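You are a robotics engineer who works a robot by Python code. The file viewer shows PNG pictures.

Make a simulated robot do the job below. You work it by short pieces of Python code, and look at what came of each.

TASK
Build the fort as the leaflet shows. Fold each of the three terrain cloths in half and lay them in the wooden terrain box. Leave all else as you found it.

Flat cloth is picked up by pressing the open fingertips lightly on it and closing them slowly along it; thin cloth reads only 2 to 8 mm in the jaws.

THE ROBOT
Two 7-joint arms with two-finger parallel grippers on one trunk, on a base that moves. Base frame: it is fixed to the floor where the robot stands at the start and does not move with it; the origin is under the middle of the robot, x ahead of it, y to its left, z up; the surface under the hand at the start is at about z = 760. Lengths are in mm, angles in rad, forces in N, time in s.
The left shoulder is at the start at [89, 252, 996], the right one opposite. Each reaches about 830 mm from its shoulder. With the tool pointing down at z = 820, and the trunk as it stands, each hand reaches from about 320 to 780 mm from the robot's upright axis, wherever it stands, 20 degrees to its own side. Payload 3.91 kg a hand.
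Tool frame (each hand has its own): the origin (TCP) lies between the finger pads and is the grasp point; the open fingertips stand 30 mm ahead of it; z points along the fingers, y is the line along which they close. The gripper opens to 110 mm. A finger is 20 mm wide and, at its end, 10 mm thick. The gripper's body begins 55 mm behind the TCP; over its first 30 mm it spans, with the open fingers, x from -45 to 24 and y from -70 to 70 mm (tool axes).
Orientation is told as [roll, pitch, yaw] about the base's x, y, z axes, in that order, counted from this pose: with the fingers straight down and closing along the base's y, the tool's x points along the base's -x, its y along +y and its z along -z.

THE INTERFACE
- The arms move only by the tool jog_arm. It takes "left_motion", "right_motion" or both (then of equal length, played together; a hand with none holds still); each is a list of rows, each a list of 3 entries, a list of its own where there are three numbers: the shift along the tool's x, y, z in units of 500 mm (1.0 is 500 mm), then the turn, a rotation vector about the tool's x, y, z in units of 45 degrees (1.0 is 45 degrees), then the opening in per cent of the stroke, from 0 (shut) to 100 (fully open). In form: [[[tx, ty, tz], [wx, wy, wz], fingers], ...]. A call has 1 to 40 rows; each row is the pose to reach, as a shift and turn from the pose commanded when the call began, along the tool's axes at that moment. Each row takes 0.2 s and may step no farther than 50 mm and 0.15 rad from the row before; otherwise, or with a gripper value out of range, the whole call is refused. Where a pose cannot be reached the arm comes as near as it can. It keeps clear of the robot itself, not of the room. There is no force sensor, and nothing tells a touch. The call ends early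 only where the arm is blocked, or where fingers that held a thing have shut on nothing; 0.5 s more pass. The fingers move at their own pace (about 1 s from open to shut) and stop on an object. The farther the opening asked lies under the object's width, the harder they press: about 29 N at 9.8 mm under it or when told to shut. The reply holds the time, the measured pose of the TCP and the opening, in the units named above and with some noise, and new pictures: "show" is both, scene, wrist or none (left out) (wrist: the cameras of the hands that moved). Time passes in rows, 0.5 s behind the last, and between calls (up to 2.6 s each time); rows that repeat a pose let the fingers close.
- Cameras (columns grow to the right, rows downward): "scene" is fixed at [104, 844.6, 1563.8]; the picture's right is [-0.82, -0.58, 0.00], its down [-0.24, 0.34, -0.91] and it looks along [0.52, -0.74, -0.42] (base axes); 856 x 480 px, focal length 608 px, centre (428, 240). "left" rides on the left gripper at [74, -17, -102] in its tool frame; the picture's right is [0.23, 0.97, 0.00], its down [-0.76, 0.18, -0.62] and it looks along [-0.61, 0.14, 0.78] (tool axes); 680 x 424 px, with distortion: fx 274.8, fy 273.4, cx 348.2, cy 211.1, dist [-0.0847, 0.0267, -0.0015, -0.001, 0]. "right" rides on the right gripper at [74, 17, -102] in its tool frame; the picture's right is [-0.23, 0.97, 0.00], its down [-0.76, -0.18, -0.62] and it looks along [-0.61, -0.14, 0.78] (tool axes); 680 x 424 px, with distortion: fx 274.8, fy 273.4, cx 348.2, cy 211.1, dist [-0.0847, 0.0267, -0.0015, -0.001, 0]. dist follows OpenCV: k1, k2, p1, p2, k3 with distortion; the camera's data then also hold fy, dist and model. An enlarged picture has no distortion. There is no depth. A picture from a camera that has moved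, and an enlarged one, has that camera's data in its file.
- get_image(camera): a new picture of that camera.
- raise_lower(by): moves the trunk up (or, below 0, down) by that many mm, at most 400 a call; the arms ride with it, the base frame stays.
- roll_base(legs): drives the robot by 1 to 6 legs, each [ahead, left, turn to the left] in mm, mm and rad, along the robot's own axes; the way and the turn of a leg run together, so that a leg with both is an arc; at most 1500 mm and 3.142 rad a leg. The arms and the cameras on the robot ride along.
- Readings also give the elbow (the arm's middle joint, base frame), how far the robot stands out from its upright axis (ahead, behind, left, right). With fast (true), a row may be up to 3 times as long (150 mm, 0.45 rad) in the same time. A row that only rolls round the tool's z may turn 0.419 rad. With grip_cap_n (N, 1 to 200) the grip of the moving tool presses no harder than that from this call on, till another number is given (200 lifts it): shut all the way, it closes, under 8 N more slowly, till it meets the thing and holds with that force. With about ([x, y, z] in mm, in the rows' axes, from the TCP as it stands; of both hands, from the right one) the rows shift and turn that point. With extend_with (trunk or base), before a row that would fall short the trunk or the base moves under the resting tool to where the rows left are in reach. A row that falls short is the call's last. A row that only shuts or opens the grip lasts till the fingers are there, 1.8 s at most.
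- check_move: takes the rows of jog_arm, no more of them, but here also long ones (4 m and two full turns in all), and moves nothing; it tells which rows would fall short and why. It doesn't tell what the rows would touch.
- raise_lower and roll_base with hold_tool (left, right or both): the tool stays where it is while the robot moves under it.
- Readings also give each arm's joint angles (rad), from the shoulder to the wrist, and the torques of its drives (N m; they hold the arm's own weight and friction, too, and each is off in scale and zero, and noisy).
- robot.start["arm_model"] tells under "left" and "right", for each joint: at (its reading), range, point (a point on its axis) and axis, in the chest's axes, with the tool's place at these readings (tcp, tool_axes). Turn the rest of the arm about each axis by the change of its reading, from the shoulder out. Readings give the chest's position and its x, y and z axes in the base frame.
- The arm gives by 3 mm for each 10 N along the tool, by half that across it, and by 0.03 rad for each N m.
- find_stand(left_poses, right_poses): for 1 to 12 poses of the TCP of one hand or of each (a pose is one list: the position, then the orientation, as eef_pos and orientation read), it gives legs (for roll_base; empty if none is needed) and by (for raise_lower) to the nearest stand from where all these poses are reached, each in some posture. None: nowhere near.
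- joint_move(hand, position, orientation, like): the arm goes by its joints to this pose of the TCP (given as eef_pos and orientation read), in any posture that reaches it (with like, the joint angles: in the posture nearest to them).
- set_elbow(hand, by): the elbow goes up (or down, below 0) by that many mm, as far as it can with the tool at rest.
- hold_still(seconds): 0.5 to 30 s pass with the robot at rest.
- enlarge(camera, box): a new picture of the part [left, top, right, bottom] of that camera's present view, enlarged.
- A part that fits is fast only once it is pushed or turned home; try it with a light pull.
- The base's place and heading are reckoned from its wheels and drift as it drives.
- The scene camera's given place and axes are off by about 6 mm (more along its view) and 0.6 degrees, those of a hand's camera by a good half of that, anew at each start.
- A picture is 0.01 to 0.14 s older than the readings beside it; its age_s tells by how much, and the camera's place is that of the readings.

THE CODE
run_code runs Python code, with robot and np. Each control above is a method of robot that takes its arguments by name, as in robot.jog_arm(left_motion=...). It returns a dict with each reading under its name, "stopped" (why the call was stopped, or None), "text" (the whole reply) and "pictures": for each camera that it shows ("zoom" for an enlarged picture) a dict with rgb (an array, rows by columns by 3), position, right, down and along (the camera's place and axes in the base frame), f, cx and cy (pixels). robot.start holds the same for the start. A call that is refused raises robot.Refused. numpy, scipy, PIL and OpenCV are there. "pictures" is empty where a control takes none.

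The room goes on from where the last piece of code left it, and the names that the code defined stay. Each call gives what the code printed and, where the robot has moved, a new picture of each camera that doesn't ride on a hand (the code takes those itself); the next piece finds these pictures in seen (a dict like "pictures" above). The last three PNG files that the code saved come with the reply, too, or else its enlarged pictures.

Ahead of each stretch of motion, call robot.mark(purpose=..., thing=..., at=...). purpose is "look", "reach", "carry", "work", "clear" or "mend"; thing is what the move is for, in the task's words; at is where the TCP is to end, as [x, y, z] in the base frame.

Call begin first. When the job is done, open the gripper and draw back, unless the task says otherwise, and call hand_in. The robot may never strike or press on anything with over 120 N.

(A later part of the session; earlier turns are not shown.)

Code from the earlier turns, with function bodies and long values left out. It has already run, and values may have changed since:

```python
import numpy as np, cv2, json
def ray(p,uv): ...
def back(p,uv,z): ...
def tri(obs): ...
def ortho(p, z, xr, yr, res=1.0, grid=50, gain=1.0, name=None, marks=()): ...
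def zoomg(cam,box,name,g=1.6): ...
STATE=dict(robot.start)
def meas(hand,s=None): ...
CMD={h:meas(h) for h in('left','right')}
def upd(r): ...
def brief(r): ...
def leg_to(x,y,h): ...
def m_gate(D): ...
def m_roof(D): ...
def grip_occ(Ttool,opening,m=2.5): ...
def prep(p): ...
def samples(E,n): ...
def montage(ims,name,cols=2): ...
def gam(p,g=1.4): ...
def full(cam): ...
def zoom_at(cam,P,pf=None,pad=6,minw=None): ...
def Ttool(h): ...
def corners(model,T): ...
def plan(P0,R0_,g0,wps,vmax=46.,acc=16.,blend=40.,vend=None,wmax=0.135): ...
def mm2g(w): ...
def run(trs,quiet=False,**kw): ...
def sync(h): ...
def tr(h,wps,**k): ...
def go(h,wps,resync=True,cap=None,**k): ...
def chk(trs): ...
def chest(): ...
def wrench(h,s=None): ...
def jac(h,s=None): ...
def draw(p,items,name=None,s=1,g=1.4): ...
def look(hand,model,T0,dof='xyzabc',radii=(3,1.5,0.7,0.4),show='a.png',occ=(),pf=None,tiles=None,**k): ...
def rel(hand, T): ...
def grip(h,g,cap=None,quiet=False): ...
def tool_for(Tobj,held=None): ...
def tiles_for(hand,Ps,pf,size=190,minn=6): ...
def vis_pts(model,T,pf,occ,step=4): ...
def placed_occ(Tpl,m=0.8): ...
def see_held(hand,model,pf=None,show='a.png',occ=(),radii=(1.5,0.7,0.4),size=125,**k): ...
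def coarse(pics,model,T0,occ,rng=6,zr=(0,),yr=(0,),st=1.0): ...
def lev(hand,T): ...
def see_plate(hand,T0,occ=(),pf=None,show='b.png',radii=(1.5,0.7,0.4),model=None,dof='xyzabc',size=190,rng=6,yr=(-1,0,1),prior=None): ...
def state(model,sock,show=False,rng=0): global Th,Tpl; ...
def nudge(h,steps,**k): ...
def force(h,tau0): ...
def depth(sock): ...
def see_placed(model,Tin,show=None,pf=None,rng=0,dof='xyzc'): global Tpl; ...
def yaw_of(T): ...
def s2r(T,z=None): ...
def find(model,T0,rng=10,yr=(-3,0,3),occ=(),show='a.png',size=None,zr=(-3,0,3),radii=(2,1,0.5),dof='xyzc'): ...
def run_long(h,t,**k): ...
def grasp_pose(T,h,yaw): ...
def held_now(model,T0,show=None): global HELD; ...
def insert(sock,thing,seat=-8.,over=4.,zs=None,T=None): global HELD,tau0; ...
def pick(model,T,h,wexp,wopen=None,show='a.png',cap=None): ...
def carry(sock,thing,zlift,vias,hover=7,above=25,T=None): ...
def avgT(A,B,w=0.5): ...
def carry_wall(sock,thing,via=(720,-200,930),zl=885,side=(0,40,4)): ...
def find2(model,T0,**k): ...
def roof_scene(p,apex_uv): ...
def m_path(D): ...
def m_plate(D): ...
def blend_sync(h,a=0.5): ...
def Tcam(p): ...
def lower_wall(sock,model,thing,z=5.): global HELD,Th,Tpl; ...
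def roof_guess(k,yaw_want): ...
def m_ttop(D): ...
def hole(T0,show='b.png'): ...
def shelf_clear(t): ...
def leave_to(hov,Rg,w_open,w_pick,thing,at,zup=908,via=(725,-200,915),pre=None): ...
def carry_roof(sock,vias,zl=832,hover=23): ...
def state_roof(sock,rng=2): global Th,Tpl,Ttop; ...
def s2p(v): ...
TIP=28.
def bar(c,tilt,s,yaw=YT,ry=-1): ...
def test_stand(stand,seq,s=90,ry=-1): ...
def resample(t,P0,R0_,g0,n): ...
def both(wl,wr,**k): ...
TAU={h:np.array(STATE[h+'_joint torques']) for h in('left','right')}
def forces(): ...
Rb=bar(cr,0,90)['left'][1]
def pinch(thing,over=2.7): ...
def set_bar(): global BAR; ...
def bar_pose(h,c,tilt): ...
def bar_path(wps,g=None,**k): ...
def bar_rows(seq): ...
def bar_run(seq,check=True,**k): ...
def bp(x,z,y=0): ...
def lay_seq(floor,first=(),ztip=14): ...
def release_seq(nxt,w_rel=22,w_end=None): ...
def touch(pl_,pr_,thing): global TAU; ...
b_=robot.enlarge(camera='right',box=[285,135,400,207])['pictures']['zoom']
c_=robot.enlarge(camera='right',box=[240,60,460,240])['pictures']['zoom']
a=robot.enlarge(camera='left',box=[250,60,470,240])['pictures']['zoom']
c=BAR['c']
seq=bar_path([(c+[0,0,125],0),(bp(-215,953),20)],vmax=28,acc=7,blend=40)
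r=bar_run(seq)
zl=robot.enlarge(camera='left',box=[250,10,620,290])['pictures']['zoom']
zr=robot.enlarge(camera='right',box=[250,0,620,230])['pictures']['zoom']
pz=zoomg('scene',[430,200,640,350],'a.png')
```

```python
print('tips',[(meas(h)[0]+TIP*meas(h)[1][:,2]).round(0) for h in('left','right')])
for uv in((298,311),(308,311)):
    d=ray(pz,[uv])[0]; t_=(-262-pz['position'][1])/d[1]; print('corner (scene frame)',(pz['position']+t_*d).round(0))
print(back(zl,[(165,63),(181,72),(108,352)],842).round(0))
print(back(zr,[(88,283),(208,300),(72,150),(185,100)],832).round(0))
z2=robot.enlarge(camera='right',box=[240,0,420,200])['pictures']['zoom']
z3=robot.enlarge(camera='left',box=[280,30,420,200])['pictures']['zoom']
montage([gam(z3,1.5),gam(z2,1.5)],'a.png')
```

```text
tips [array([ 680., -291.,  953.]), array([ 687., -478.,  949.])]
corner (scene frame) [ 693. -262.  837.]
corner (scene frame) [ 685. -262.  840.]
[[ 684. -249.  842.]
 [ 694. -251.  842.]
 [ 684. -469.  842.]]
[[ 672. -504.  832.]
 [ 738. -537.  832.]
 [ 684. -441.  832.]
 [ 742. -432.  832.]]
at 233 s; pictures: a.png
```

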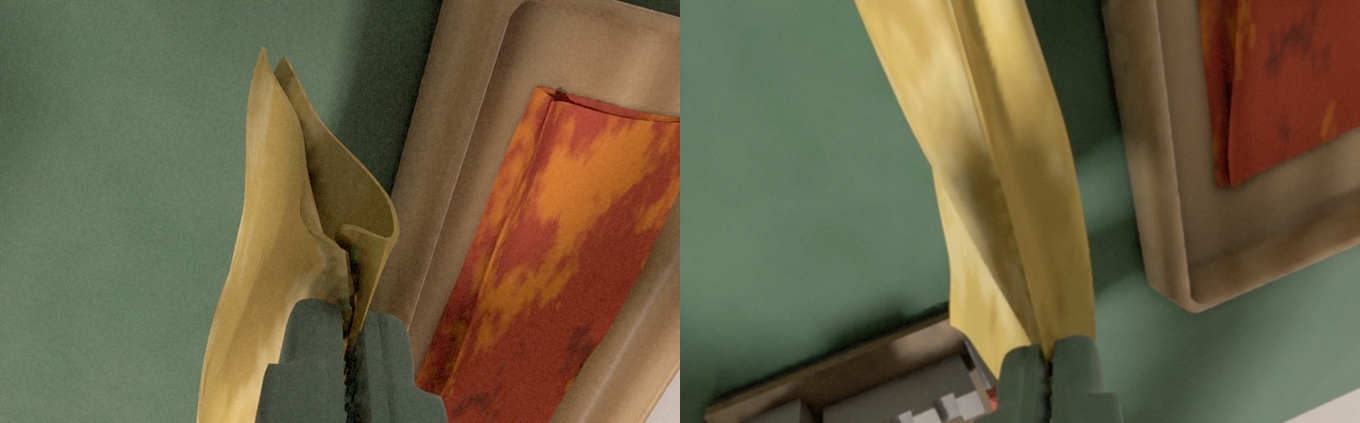

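```python
def lay_seq(floor,hang=115,zc=952,xe=68,xf=-46,ztip=14,tf=27,y=2):
    s1=bar_path([(bp(-70,zc,y),43),(bp(52,zc-18,y),54),(bp(xe+12,floor+hang+20,y),54)],vmax=30,acc=8,vend=4,blend=45)
    keep=dict(BAR); BAR['c']=s1[-1][0]; BAR['tilt']=s1[-1][1]
    s2=bar_path([(bp(xe,floor+hang-5,y),51),(bp(xe-61,floor+53,y),39),(bp(xf,floor+ztip,y),tf)],vmax=14,acc=5,vend=4,blend=15)
    BAR.update(keep); return s1+s2
seq=lay_seq(777)
robot.mark(purpose='carry',thing='yellow terrain cloth',at=bar_pose('left',seq[-1][0],27)[0].tolist())
r=bar_run(seq)
zl=robot.enlarge(camera='left',box=[190,0,600,260])['pictures']['zoom']; zr=robot.enlarge(camera='right',box=[190,0,600,260])['pictures']['zoom']
montage([gam(zl,1.6),gam(zr,1.6)],'b.png')
zoomg('scene',[370,225,512,305],'a.png');
```

```text
32 every row is in reach shelf 14.7
left t 239.4 n 32 pos [ 835.8 -278.6  815.8] ori(deg) [ 27.16  -0.17 -86.8 ] open 2.9 err [ 0.3 -1.6 -0.3] [-0.16 -0.17 -0.3 ] 
right t 239.4 n 32 pos [ 842.1 -463.1  812.9] ori(deg) [ 2.727e+01 -6.000e-02 -8.612e+01] open 2.1 err [-0.9  1.9  0.4] [-0.04 -0.28  0.38] 
elbows [592.1, -19.0, 1011.9] [570.9, -714.0, 1021.1] q7 -0.3 2.639
at 240 s; pictures: scene, b.png, a.png
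```

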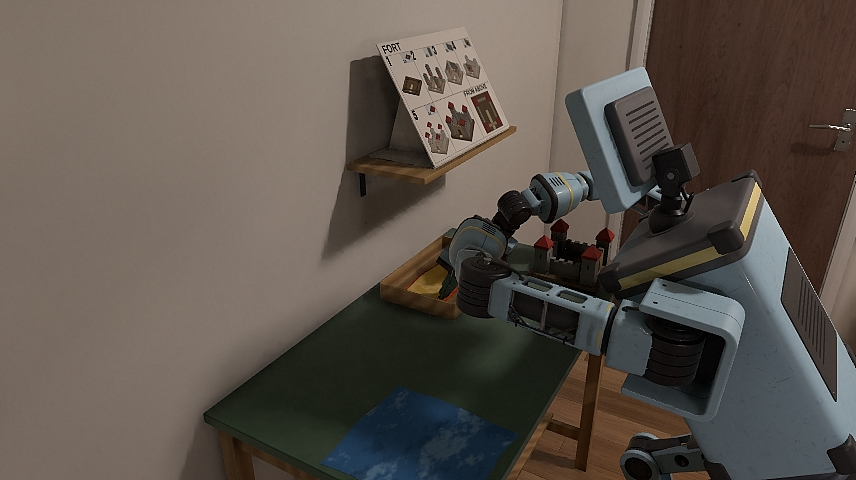

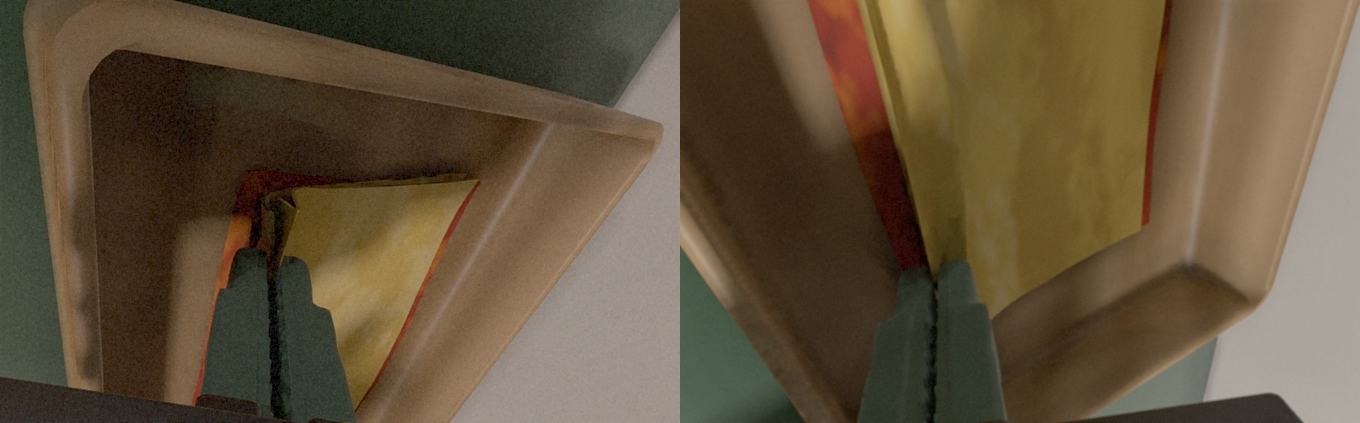

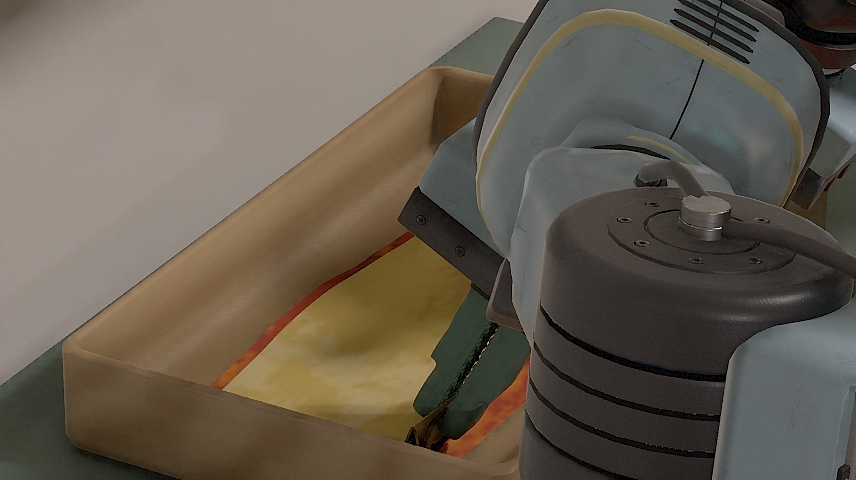

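```python
ST_BOX=list(STATE['robot x, y, heading'])
seq=release_seq([((725,-280,878),10),((653,-131,835),0)])
robot.mark(purpose='clear',thing='yellow terrain cloth',at=bar_pose('left',seq[-1][0],0)[0].tolist())
r=bar_run(seq); blend_sync('left');blend_sync('right')
lg=leg_to(ST_BOX[0]-50,ST_BOX[1]+303,ST_BOX[2]); print(lg)
robot.mark(purpose='reach',thing='blue terrain cloth',at=[598,267,795])
r=upd(robot.roll_base(legs=[lg])); print(r['stopped'],STATE['robot x, y, heading']); brief(r)
sync('left');sync('right')
L3=full('left');R3=full('right')
A=ortho(L3,767,(420,780),(-60,400),0.6,20,1.6,marks=[CMD['left'][0],CMD['right'][0]]); B=ortho(R3,763,(420,780),(-60,400),0.6,20,1.6,marks=[CMD['left'][0],CMD['right'][0]])
montage([A,B],'b.png')
zoomg('scene',[370,225,512,305],'a.png');
```

```text
16 every row is in reach shelf 48.8
left t 248.2 n 16 pos [648.7 -36.9 863.1] ori(deg) [  0.     0.11 -86.57] open 56.5 err [-0.5  0.1 -0.1] [ 0.11  0.01 -0.07] 
right t 248.2 n 16 pos [ 656.3 -224.7  859.6] ori(deg) [  0.11   0.11 -86.52] open 55.4 err [-0.5  0.3  0. ] [ 0.12 -0.11 -0.02] 
elbows [478.1, 218.2, 1026.9] [607.1, -525.1, 1101.8] q7 -0.435 3.011
[-32.65714771663227, 305.356366730766, 0.0]
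None [130.7, 12.8, 0.062]
t 251.8 stopped None
left [594.9, 265.1, 863.1] [0.0, 0.002, -1.506] 56.5 q [2.314, 0.876, -1.543, 2.007, 1.689, -1.648, -0.435] elb [423.0, 518.9, 1026.9]
right [602.5, 77.1, 859.5] [0.002, 0.003, -1.504] 55.4 q [2.532, 0.117, -1.805, 1.63, 1.897, -1.367, 3.011] elb [553.9, -224.0, 1102.0]
at 252 s; pictures: scene, b.png, a.png
```

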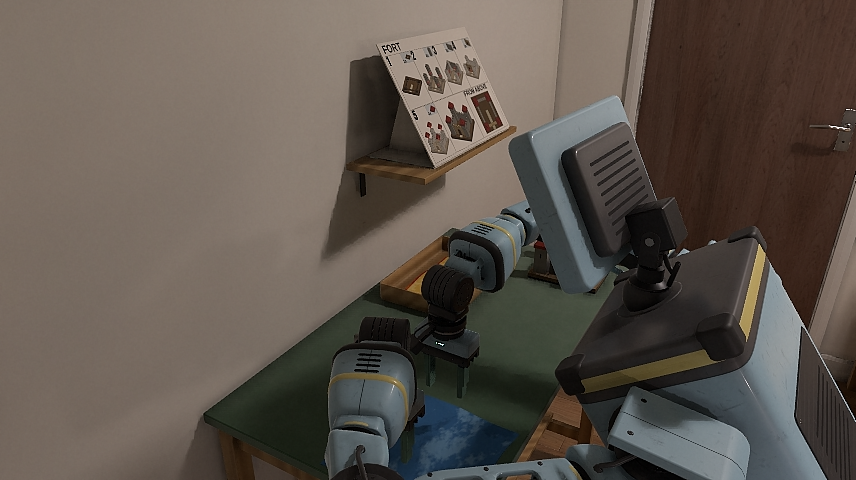

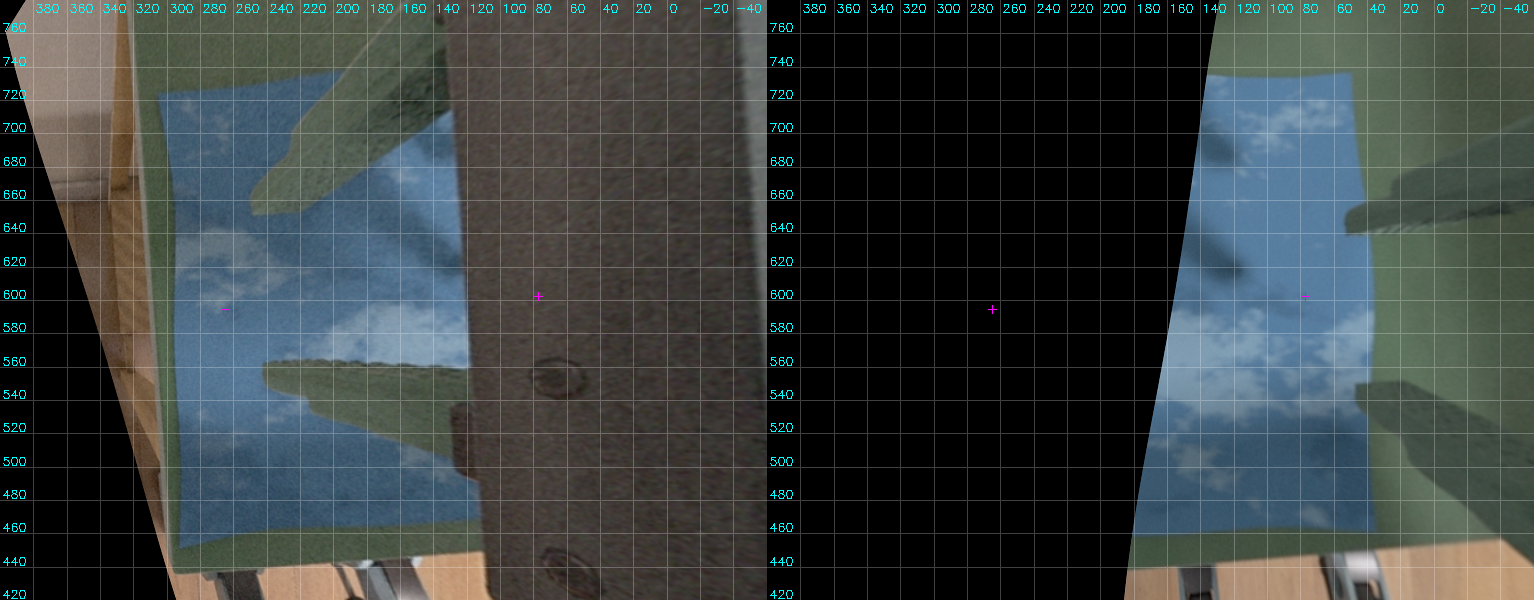

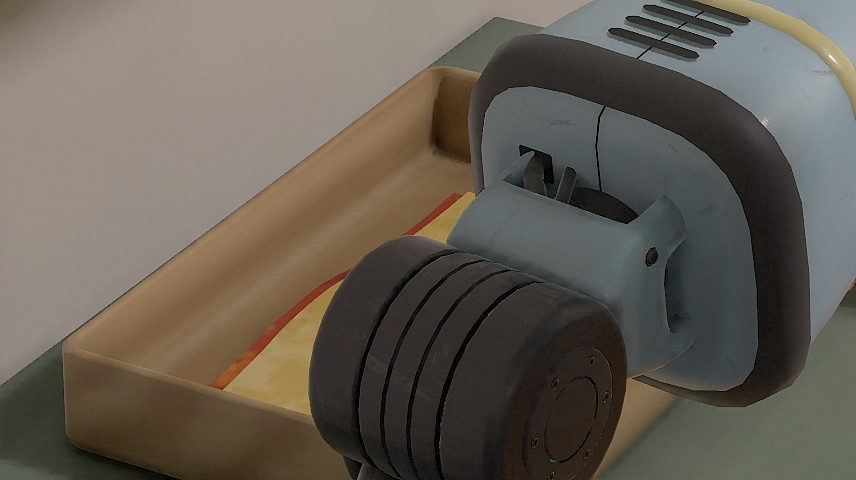

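```python
OPEN=50
def touch(pl_,pr_,thing):
    global TAU
    TAU={h:np.array(STATE[h+'_joint torques']) for h in('left','right')}
    pl_=np.array(pl_,float);pr_=np.array(pr_,float); g=mm2g(OPEN)
    T2=both([(pl_+[0,0,40],Rb,g),(pl_,Rb,None)],[(pr_+[0,0,40],Rb,g),(pr_,Rb,None)],vmax=25,acc=10,vend=3,blend=10)
    c=chk(T2); print(c); assert c.startswith('every')
    robot.mark(purpose='reach',thing=thing,at=pl_.tolist())
    r=run(T2); print(forces(),STATE['right_joint angles'])
    return [meas(h)[0][2]-CMD[h][0][2] for h in('left','right')]
e=touch([592.5,260,792],[601,73,789],'blue terrain cloth'); print(e)
if min(e)>1.2 and max(e)<9:
    r=pinch('blue terrain cloth',over=2.1)
A=ortho(full('left'),767,(420,780),(-60,400),0.6,20,1.6); B=ortho(full('right'),763,(420,780),(-60,400),0.6,20,1.6)
montage([A,B],'b.png')
a=robot.enlarge(camera='left',box=[280,80,440,180])['pictures']['zoom']; b_=robot.enlarge(camera='right',box=[240,60,460,200])['pictures']['zoom']
montage([gam(a,1.6),gam(b_,1.6)],'a.png')
```

```text
every row is in reach
left t 253.8 n 8 pos [592.4 259.6 795.5] ori(deg) [  0.11   0.11 -86.29] open 50.4 err [-0.1 -0.4  3.5] [ 0.12 -0.11  0.21] 
right t 253.8 n 8 pos [601.1  72.9 792.2] ori(deg) [ -0.17   0.23 -86.4 ] open 51.4 err [ 0.1 -0.1  3.2] [0.22 0.19 0.1 ] 
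{'left': array([1.6, 0.3, 6.3]), 'right': array([-1.2, -0.4,  7.5])} [2.552, 0.063, -2.023, 1.655, 1.925, -1.136, 3.004]
[np.float64(3.5), np.float64(3.2000000000000455)]
left t 262.3 n 10 pos [592.5 259.2 795.6] ori(deg) [  0.4   -0.11 -86.8 ] open 2.7 err [ 0.  -0.8  2.2] [-0.09 -0.41 -0.3 ] 
right t 262.3 n 10 pos [600.1  73.5 792. ] ori(deg) [ -0.23  -0.23 -86.4 ] open 8.4 err [-0.9  0.5  1.9] [-0.24  0.21  0.1 ] 
{'left': array([ 3.8, -2.5,  3. ]), 'right': array([-3.1, -0.3,  5.1])}
at 262 s; pictures: scene, b.png, a.png
```

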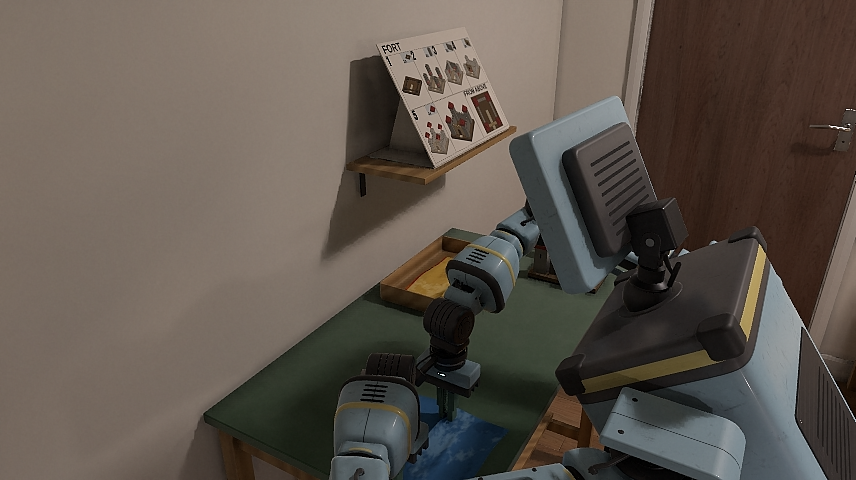

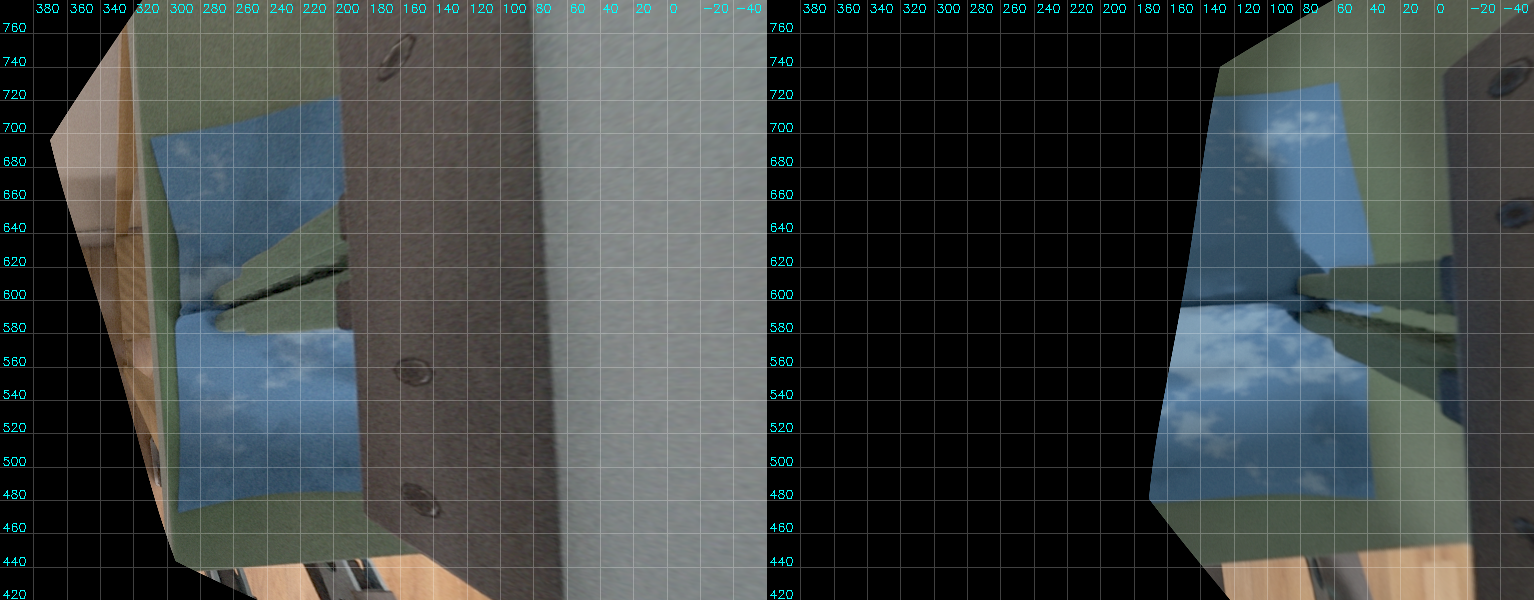

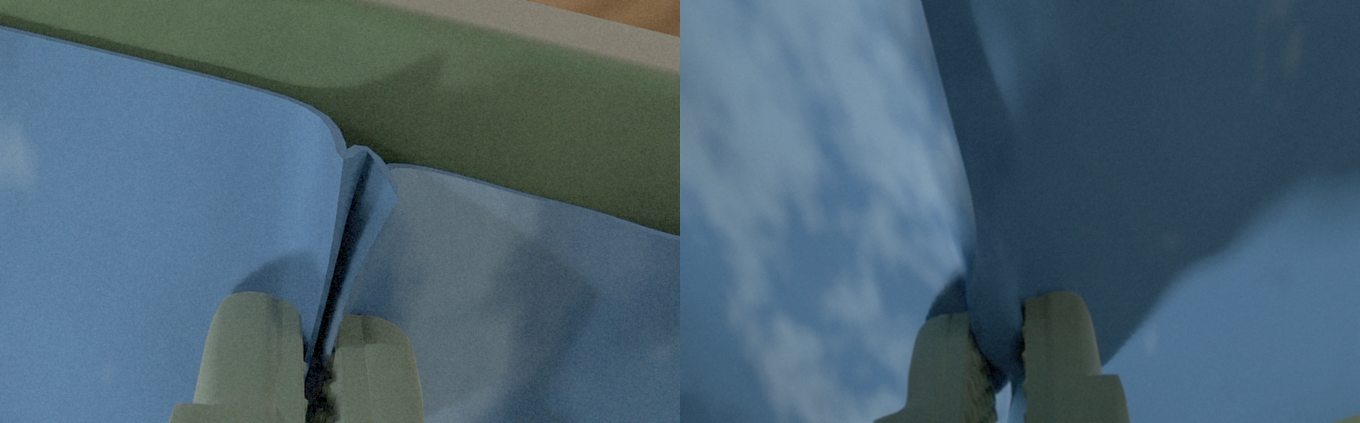

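```python
set_bar(); c=BAR['c']
robot.mark(purpose='work',thing='blue terrain cloth',at=bar_pose('left',c+[0,0,15],0)[0].tolist())
r=bar_run([(c+[0,0,z],0,0) for z in(-1,0.3,1.5,4,9,15)])
assert 1.2<STATE['right_opening']<6 and 1.2<STATE['left_opening']<6
c=BAR['c']
# where the hands stand for the box, told from the blue stand
shift=np.array([STATE['robot x, y, heading'][0]-ST_BOX[0],STATE['robot x, y, heading'][1]-ST_BOX[1],0])
goal=bp(-235,955,25)+shift; print(goal)
seq=bar_path([(c+[0,0,115],0),(goal,18)],vmax=28,acc=7,blend=40)
robot.mark(purpose='work',thing='blue terrain cloth',at=bar_pose('left',seq[-1][0],18)[0].tolist())
r=bar_run(seq)
zl=robot.enlarge(camera='left',box=[250,10,620,290])['pictures']['zoom']; zr=robot.enlarge(camera='right',box=[250,0,620,230])['pictures']['zoom']
montage([gam(zl,1.6),gam(zr,1.6)],'b.png')
```

```text
bar [596.75 166.5  767.  ] {'left': array([-4.25, 93.5 ,  0.6 ]), 'right': array([  4.25, -93.5 ,  -3.  ])}
6 every row is in reach shelf 291.8
left t 264.0 n 6 pos [592.8 259.6 810.6] ori(deg) [  0.17  -0.11 -86.69] open 2.7 err [ 0.3 -0.4  0. ] [-0.1  -0.18 -0.19] 
right t 264.0 n 6 pos [601.1  73.4 807.3] ori(deg) [  0.    -0.29 -86.52] open 8.2 err [0.1 0.4 0.3] [-0.29 -0.02 -0.02] 
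elbows [425.0, 518.9, 1002.9] [550.1, -208.1, 1112.0] q7 -0.419 2.997
Traceback (most recent call last):
  File "code95", line 5, in <module>
    assert 1.2<STATE['right_opening']<6 and 1.2<STATE['left_opening']<6
           ^^^^^^^^^^^^^^^^^^^^^^^^^^^^^^^^^^^^^^^^^^^^^^^^^^^^^^^^^^^^
AssertionError
at 264 s; pictures: scene
```

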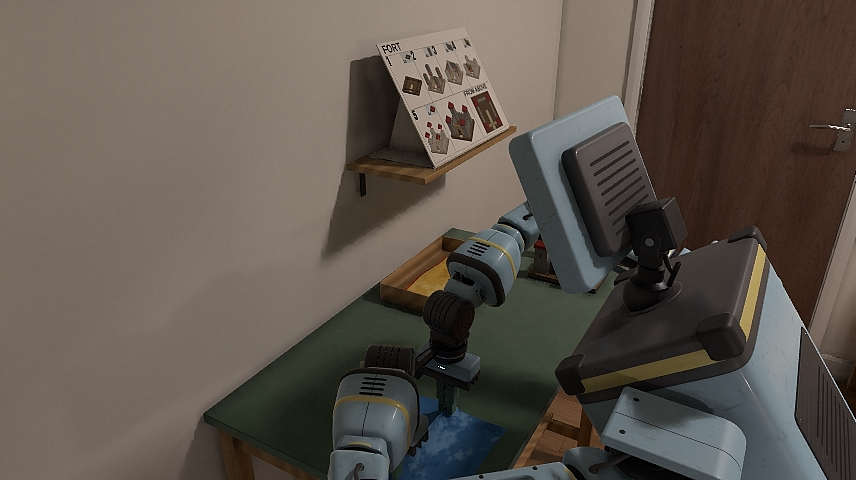

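```python
b_=robot.enlarge(camera='right',box=[285,135,400,207])['pictures']['zoom']
c_=robot.enlarge(camera='right',box=[200,40,500,290])['pictures']['zoom']
s_=robot.enlarge(camera='scene',box=[390,370,532,450])['pictures']['zoom']
montage([gam(b_,1.8),gam(c_,1.8),gam(s_,1.8),gam(full('left'),1.6)],'a.png')
```

```text
at 264 s; pictures: a.png
```

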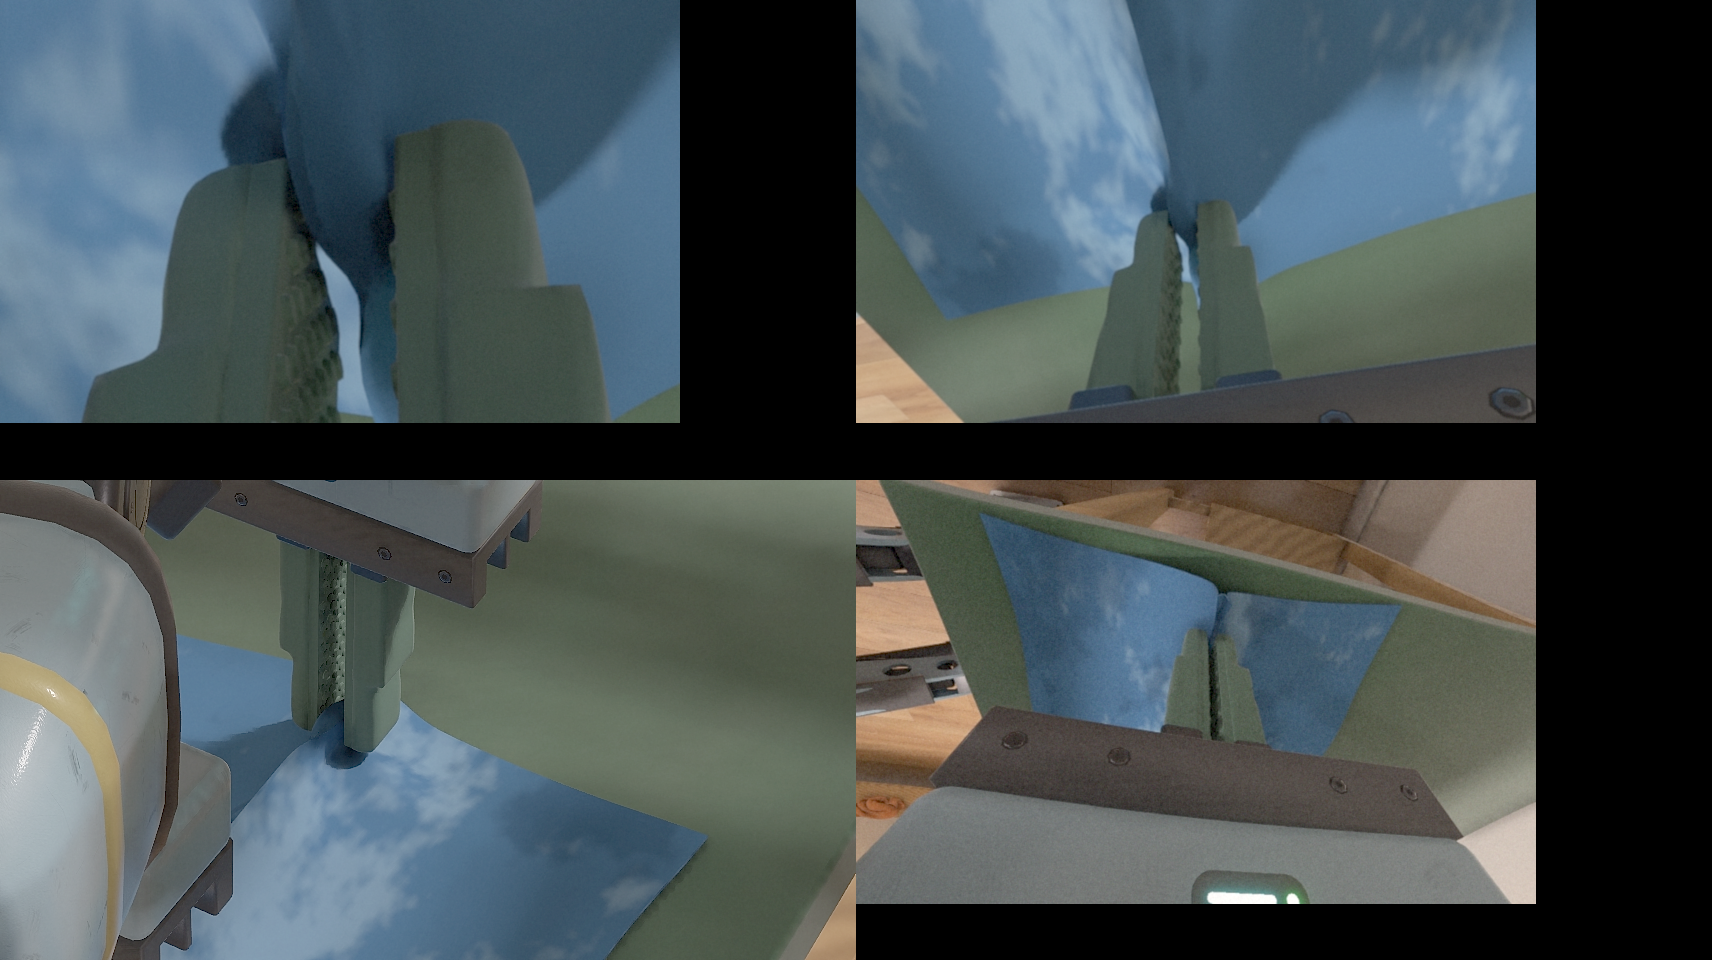

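```python
c=BAR['c']
shift=np.array([STATE['robot x, y, heading'][0]-ST_BOX[0],STATE['robot x, y, heading'][1]-ST_BOX[1],0])
goal=bp(-235,955,25)+shift; print(goal)
seq=bar_path([(c+[0,0,115],0),(goal,18)],vmax=26,acc=6,blend=40)
robot.mark(purpose='work',thing='blue terrain cloth',at=bar_pose('left',seq[-1][0],18)[0].tolist())
r=bar_run(seq)
zl=robot.enlarge(camera='left',box=[250,10,620,290])['pictures']['zoom']; zr=robot.enlarge(camera='right',box=[200,0,570,230])['pictures']['zoom']
montage([gam(zl,1.6),gam(zr,1.6)],'b.png')
zoomg('scene',[380,230,600,420],'a.png');
```

```text
[607.62853635 -61.65367007 955.        ]
19 every row is in reach shelf 232.9
left t 268.2 n 19 pos [594.2  31.6 982.9] ori(deg) [ 17.93  -0.23 -86.52] open 2.7 err [-0.5  0.3  0.7] [-0.23  0.05 -0.02] 
right t 268.2 n 19 pos [ 603.  -155.1  978.6] ori(deg) [ 17.99  -0.23 -86.69] open 2.3 err [-0.2  0.6 -0. ] [-0.23 -0.   -0.19] 
elbows [507.1, 332.9, 1122.9] [462.0, -452.1, 1114.0] q7 0.024 2.878
at 269 s; pictures: scene, b.png, a.png
```

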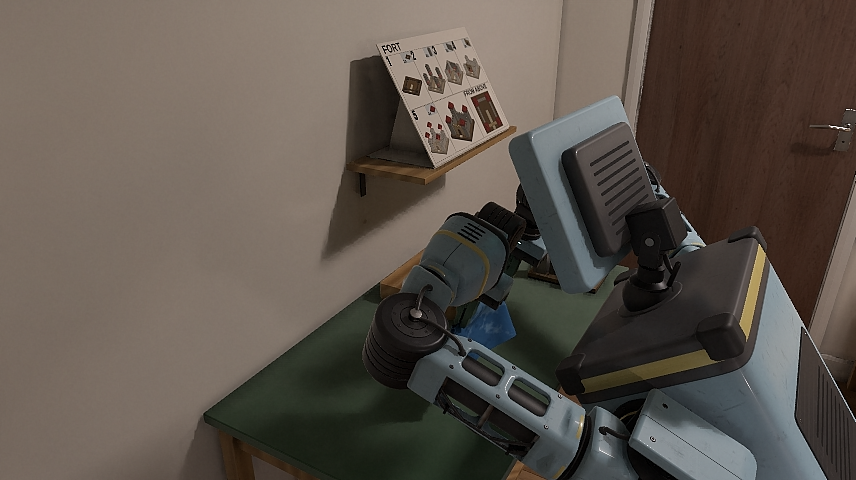

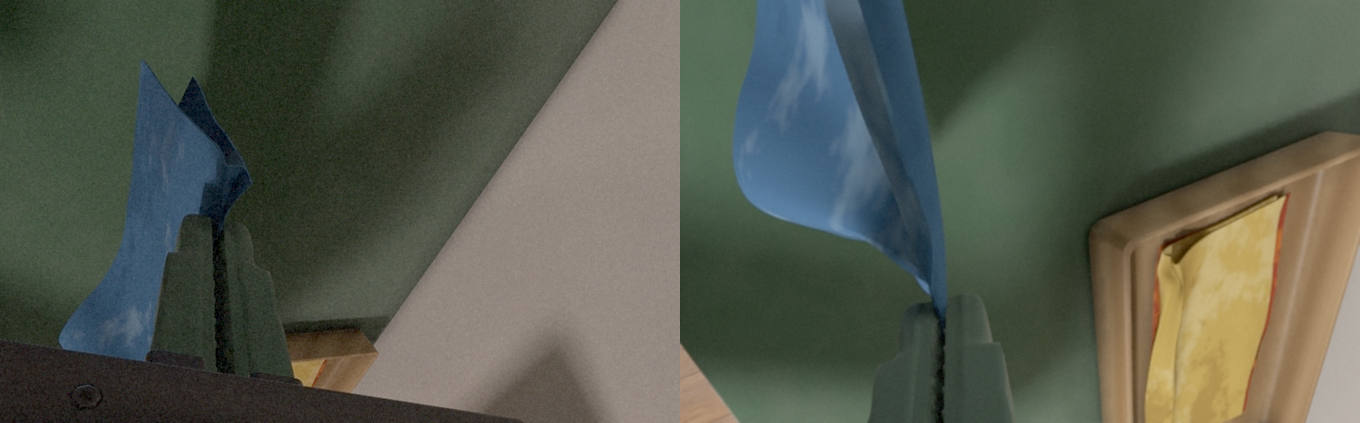

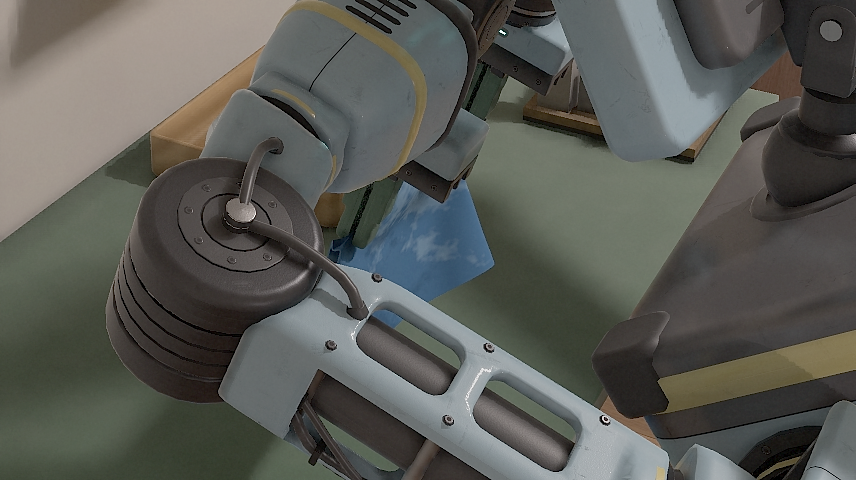

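```python
zr=robot.enlarge(camera='right',box=[200,0,440,200])['pictures']['zoom']
zl=robot.enlarge(camera='left',box=[260,30,430,240])['pictures']['zoom']
zs=robot.enlarge(camera='scene',box=[420,285,562,365])['pictures']['zoom']
montage([gam(zl,1.9),gam(zr,1.7),gam(zs,1.9),gam(full('right'),1.5)],'a.png')
print('tips',[(meas(h)[0]+TIP*meas(h)[1][:,2]).round(0) for h in('left','right')])
```

```text
tips [array([603.,  32., 956.]), array([ 612., -155.,  952.])]
at 269 s; pictures: a.png
```

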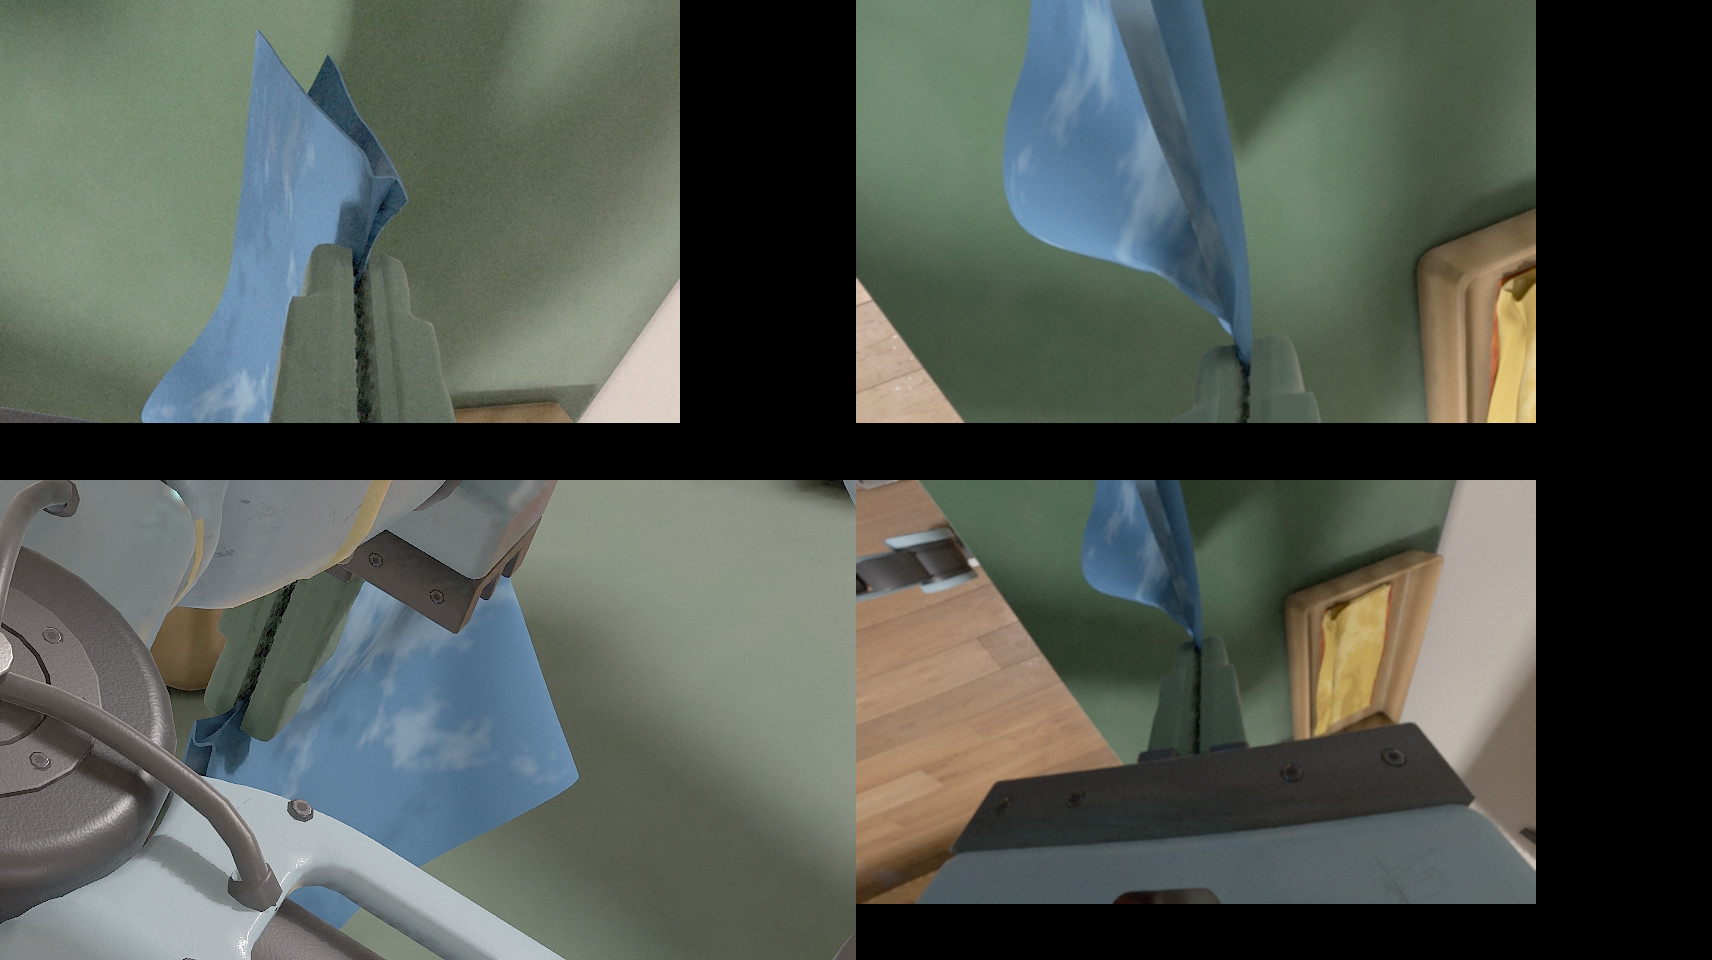

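```python
for z in(835,850,865): print(z,back(zr,[(147,170),(174,230),(304,272),(172,30)],z).round(0).tolist())
# scene ray moved into the robot frame (about +9 z, +6 y)
zs2=dict(zs); zs2['position']=zs['position']+[0,6,9]
for uv in[(147,170),(155,200),(174,230)]:
    print(uv,tri([(zr,uv),(zs2,(578,298))]), )
print(tri([(zl,(142,412)),(zr,(147,170))]),tri([(zl,(142,412)),(zs2,(578,298))]))
print('left corners',back(zl,[(258,31),(328,54)],848).round(0))
print(zr['position'],zl['position'])
```

```text
835 [[558.0, -108.0, 835.0], [558.0, -131.0, 835.0], [604.0, -160.0, 835.0], [583.0, -70.0, 835.0]]
850 [[559.0, -107.0, 850.0], [560.0, -128.0, 850.0], [602.0, -156.0, 850.0], [583.0, -71.0, 850.0]]
865 [[561.0, -105.0, 865.0], [562.0, -125.0, 865.0], [601.0, -151.0, 865.0], [583.0, -72.0, 865.0]]
(147, 170) (array([ 560.56506601, -104.87105278,  874.93388416]), [1.5960862866716126, 1.5960862866719276])
(155, 200) (array([ 561.20662996, -112.62286768,  870.78520187]), [1.208765003030518, 1.2087650030302848])
(174, 230) (array([ 564.10056627, -122.99075185,  864.36008954]), [3.109992138762551, 3.109992138762236])
(array([ 561.06358262, -104.91950706,  866.67209455]), [0.02699720699462867, 0.026997206994635516]) (array([ 559.09158258, -100.29823845,  875.4838379 ]), [3.2918755047156387, 3.2918755047158506])
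left corners [[591.  73. 848.]
 [619.  72. 848.]]
[ 584.4  -81.8 1079.9] [ 543.2  102.6 1074.1]
at 269 s; pictures: none, as the robot has not moved
```

```python
c=BAR['c'].copy()
seq=bar_path([((640,-75,890),20),((632,-50,871),20),((607,55,866),20)],vmax=18,acc=6,vend=4,blend=15)
robot.mark(purpose='mend',thing='blue terrain cloth',at=bar_pose('left',seq[-1][0],20)[0].tolist())
r=bar_run(seq)
def views(g=1.7):
    zr=robot.enlarge(camera='right',box=[200,0,520,220])['pictures']['zoom']
    zl=robot.enlarge(camera='left',box=[230,20,520,250])['pictures']['zoom']
    return zl,zr
zl,zr=views(); zs=zoom_at('scene',[BAR['c']+[0,-130,-100],BAR['c']+[0,130,-100],BAR['c']],pad=25)
montage([gam(zl,1.8),gam(zr,1.6),gam(zs,1.8)],'a.png')
```

```text
15 right hand would fall short: row 12, 13, 14, 15 (row 12: joint 6, 7 at its end (1 is at the shoulder); short by 8.0 mm and 0.0 rad; the last pose is in reach with the trunk moved by 100.0 mm; with extend_with the robot looks for a place from which the rows are in reach) shelf 212.7
Traceback (most recent call last):
  File "code100", line 5, in <module>
    r=bar_run(seq)
  File "code83", line 21, in bar_run
    c=chk(T); sc=min(shelf_clear(T[h]) for h in T); print(len(seq),c,'shelf',sc); assert c.startswith('every') and sc>0
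                                                                                         ^^^^^^^^^^^^^^^^^^^^^^^^^^^^^^
AssertionError
at 269 s; pictures: scene
```

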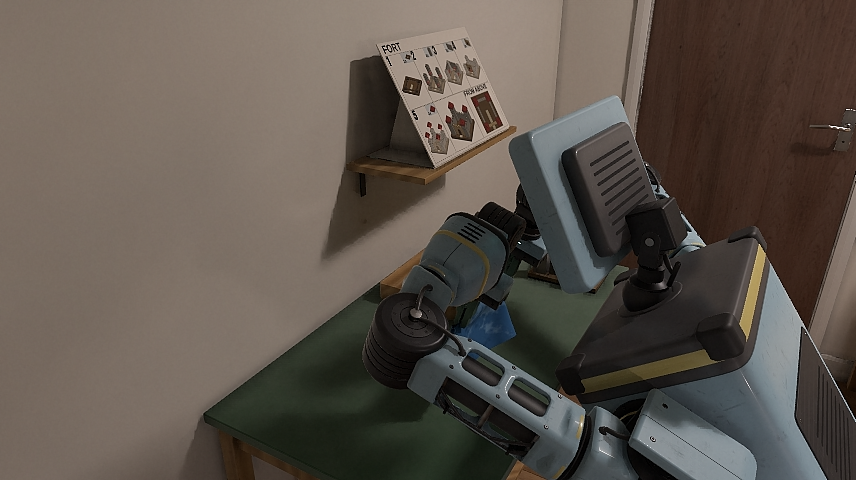

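```python
seq=bar_path([((685,-115,890),20),((678,-92,871),20),((655,15,866),20)],vmax=18,acc=6,vend=4,blend=15)
robot.mark(purpose='mend',thing='blue terrain cloth',at=bar_pose('left',seq[-1][0],20)[0].tolist())
r=bar_run(seq)
def views(g=1.7):
    zr=robot.enlarge(camera='right',box=[200,0,520,220])['pictures']['zoom']
    zl=robot.enlarge(camera='left',box=[230,20,520,250])['pictures']['zoom']
    return zl,zr
zl,zr=views(); zs=zoom_at('scene',[BAR['c']+[0,-130,-100],BAR['c']+[0,130,-100],BAR['c']],pad=25)
montage([gam(zl,1.8),gam(zr,1.6),gam(zs,1.8)],'a.png')
```

```text
17 every row is in reach shelf 167.8
left t 272.5 n 17 pos [641.  107.6 893.1] ori(deg) [ 1.977e+01  6.000e-02 -8.657e+01] open 2.7 err [-0.2 -0.3  0.2] [ 0.04  0.24 -0.07] 
right t 272.5 n 17 pos [649.9 -78.4 889.1] ori(deg) [ 19.77  -0.11 -86.52] open 2.3 err [ 0.2  0.7 -0.2] [-0.13  0.23 -0.02] 
elbows [501.0, 403.0, 1071.0] [524.2, -383.7, 1079.9] q7 -0.082 3.005
at 272 s; pictures: scene, a.png
```

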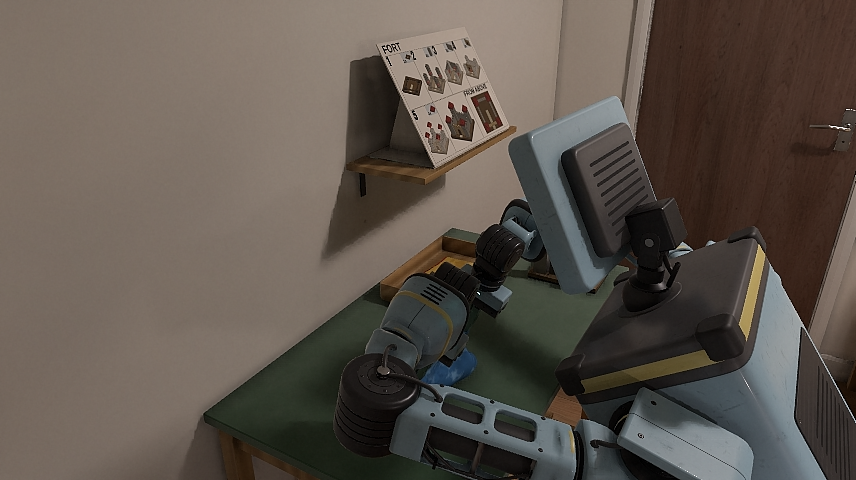

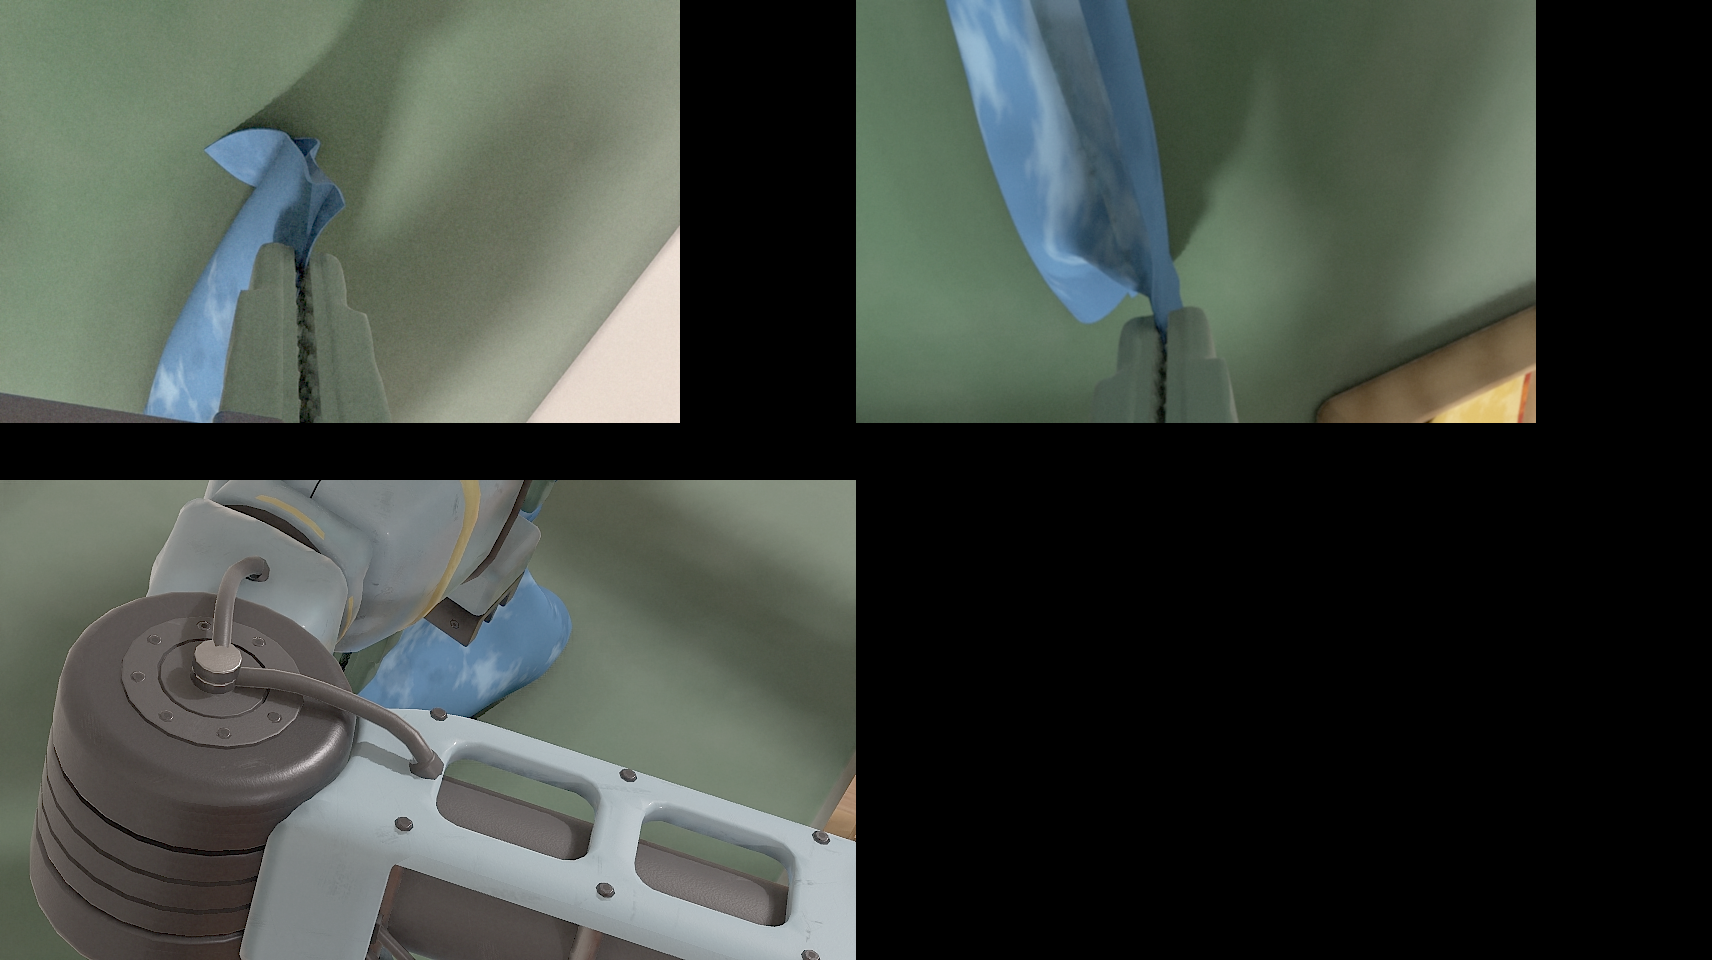

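```python
seq=bar_path([((650,18,905),20),((615,-55,955),18)],vmax=20,acc=6,vend=4,blend=20)
robot.mark(purpose='mend',thing='blue terrain cloth',at=bar_pose('left',seq[-1][0],18)[0].tolist())
r=bar_run(seq)
zl,zr=views(); zs=zoom_at('scene',[BAR['c']+[0,-130,-100],BAR['c']+[0,130,-100],BAR['c']],pad=25)
montage([gam(zl,1.8),gam(zr,1.6),gam(zs,1.8)],'a.png')
```

```text
11 every row is in reach shelf 215.1
left t 274.9 n 11 pos [601.5  37.5 982. ] ori(deg) [ 18.22  -0.17 -86.69] open 2.7 err [-0.6 -0.5 -0.2] [-0.16 -0.23 -0.19] 
right t 274.9 n 11 pos [ 610.6 -148.8  978.5] ori(deg) [ 17.82  -0.11 -86.4 ] open 2.3 err [-0.   0.2 -0.1] [-0.13  0.17  0.1 ] 
elbows [505.0, 339.1, 1125.1] [471.0, -446.0, 1108.1] q7 -0.002 2.871
at 275 s; pictures: scene, a.png
```

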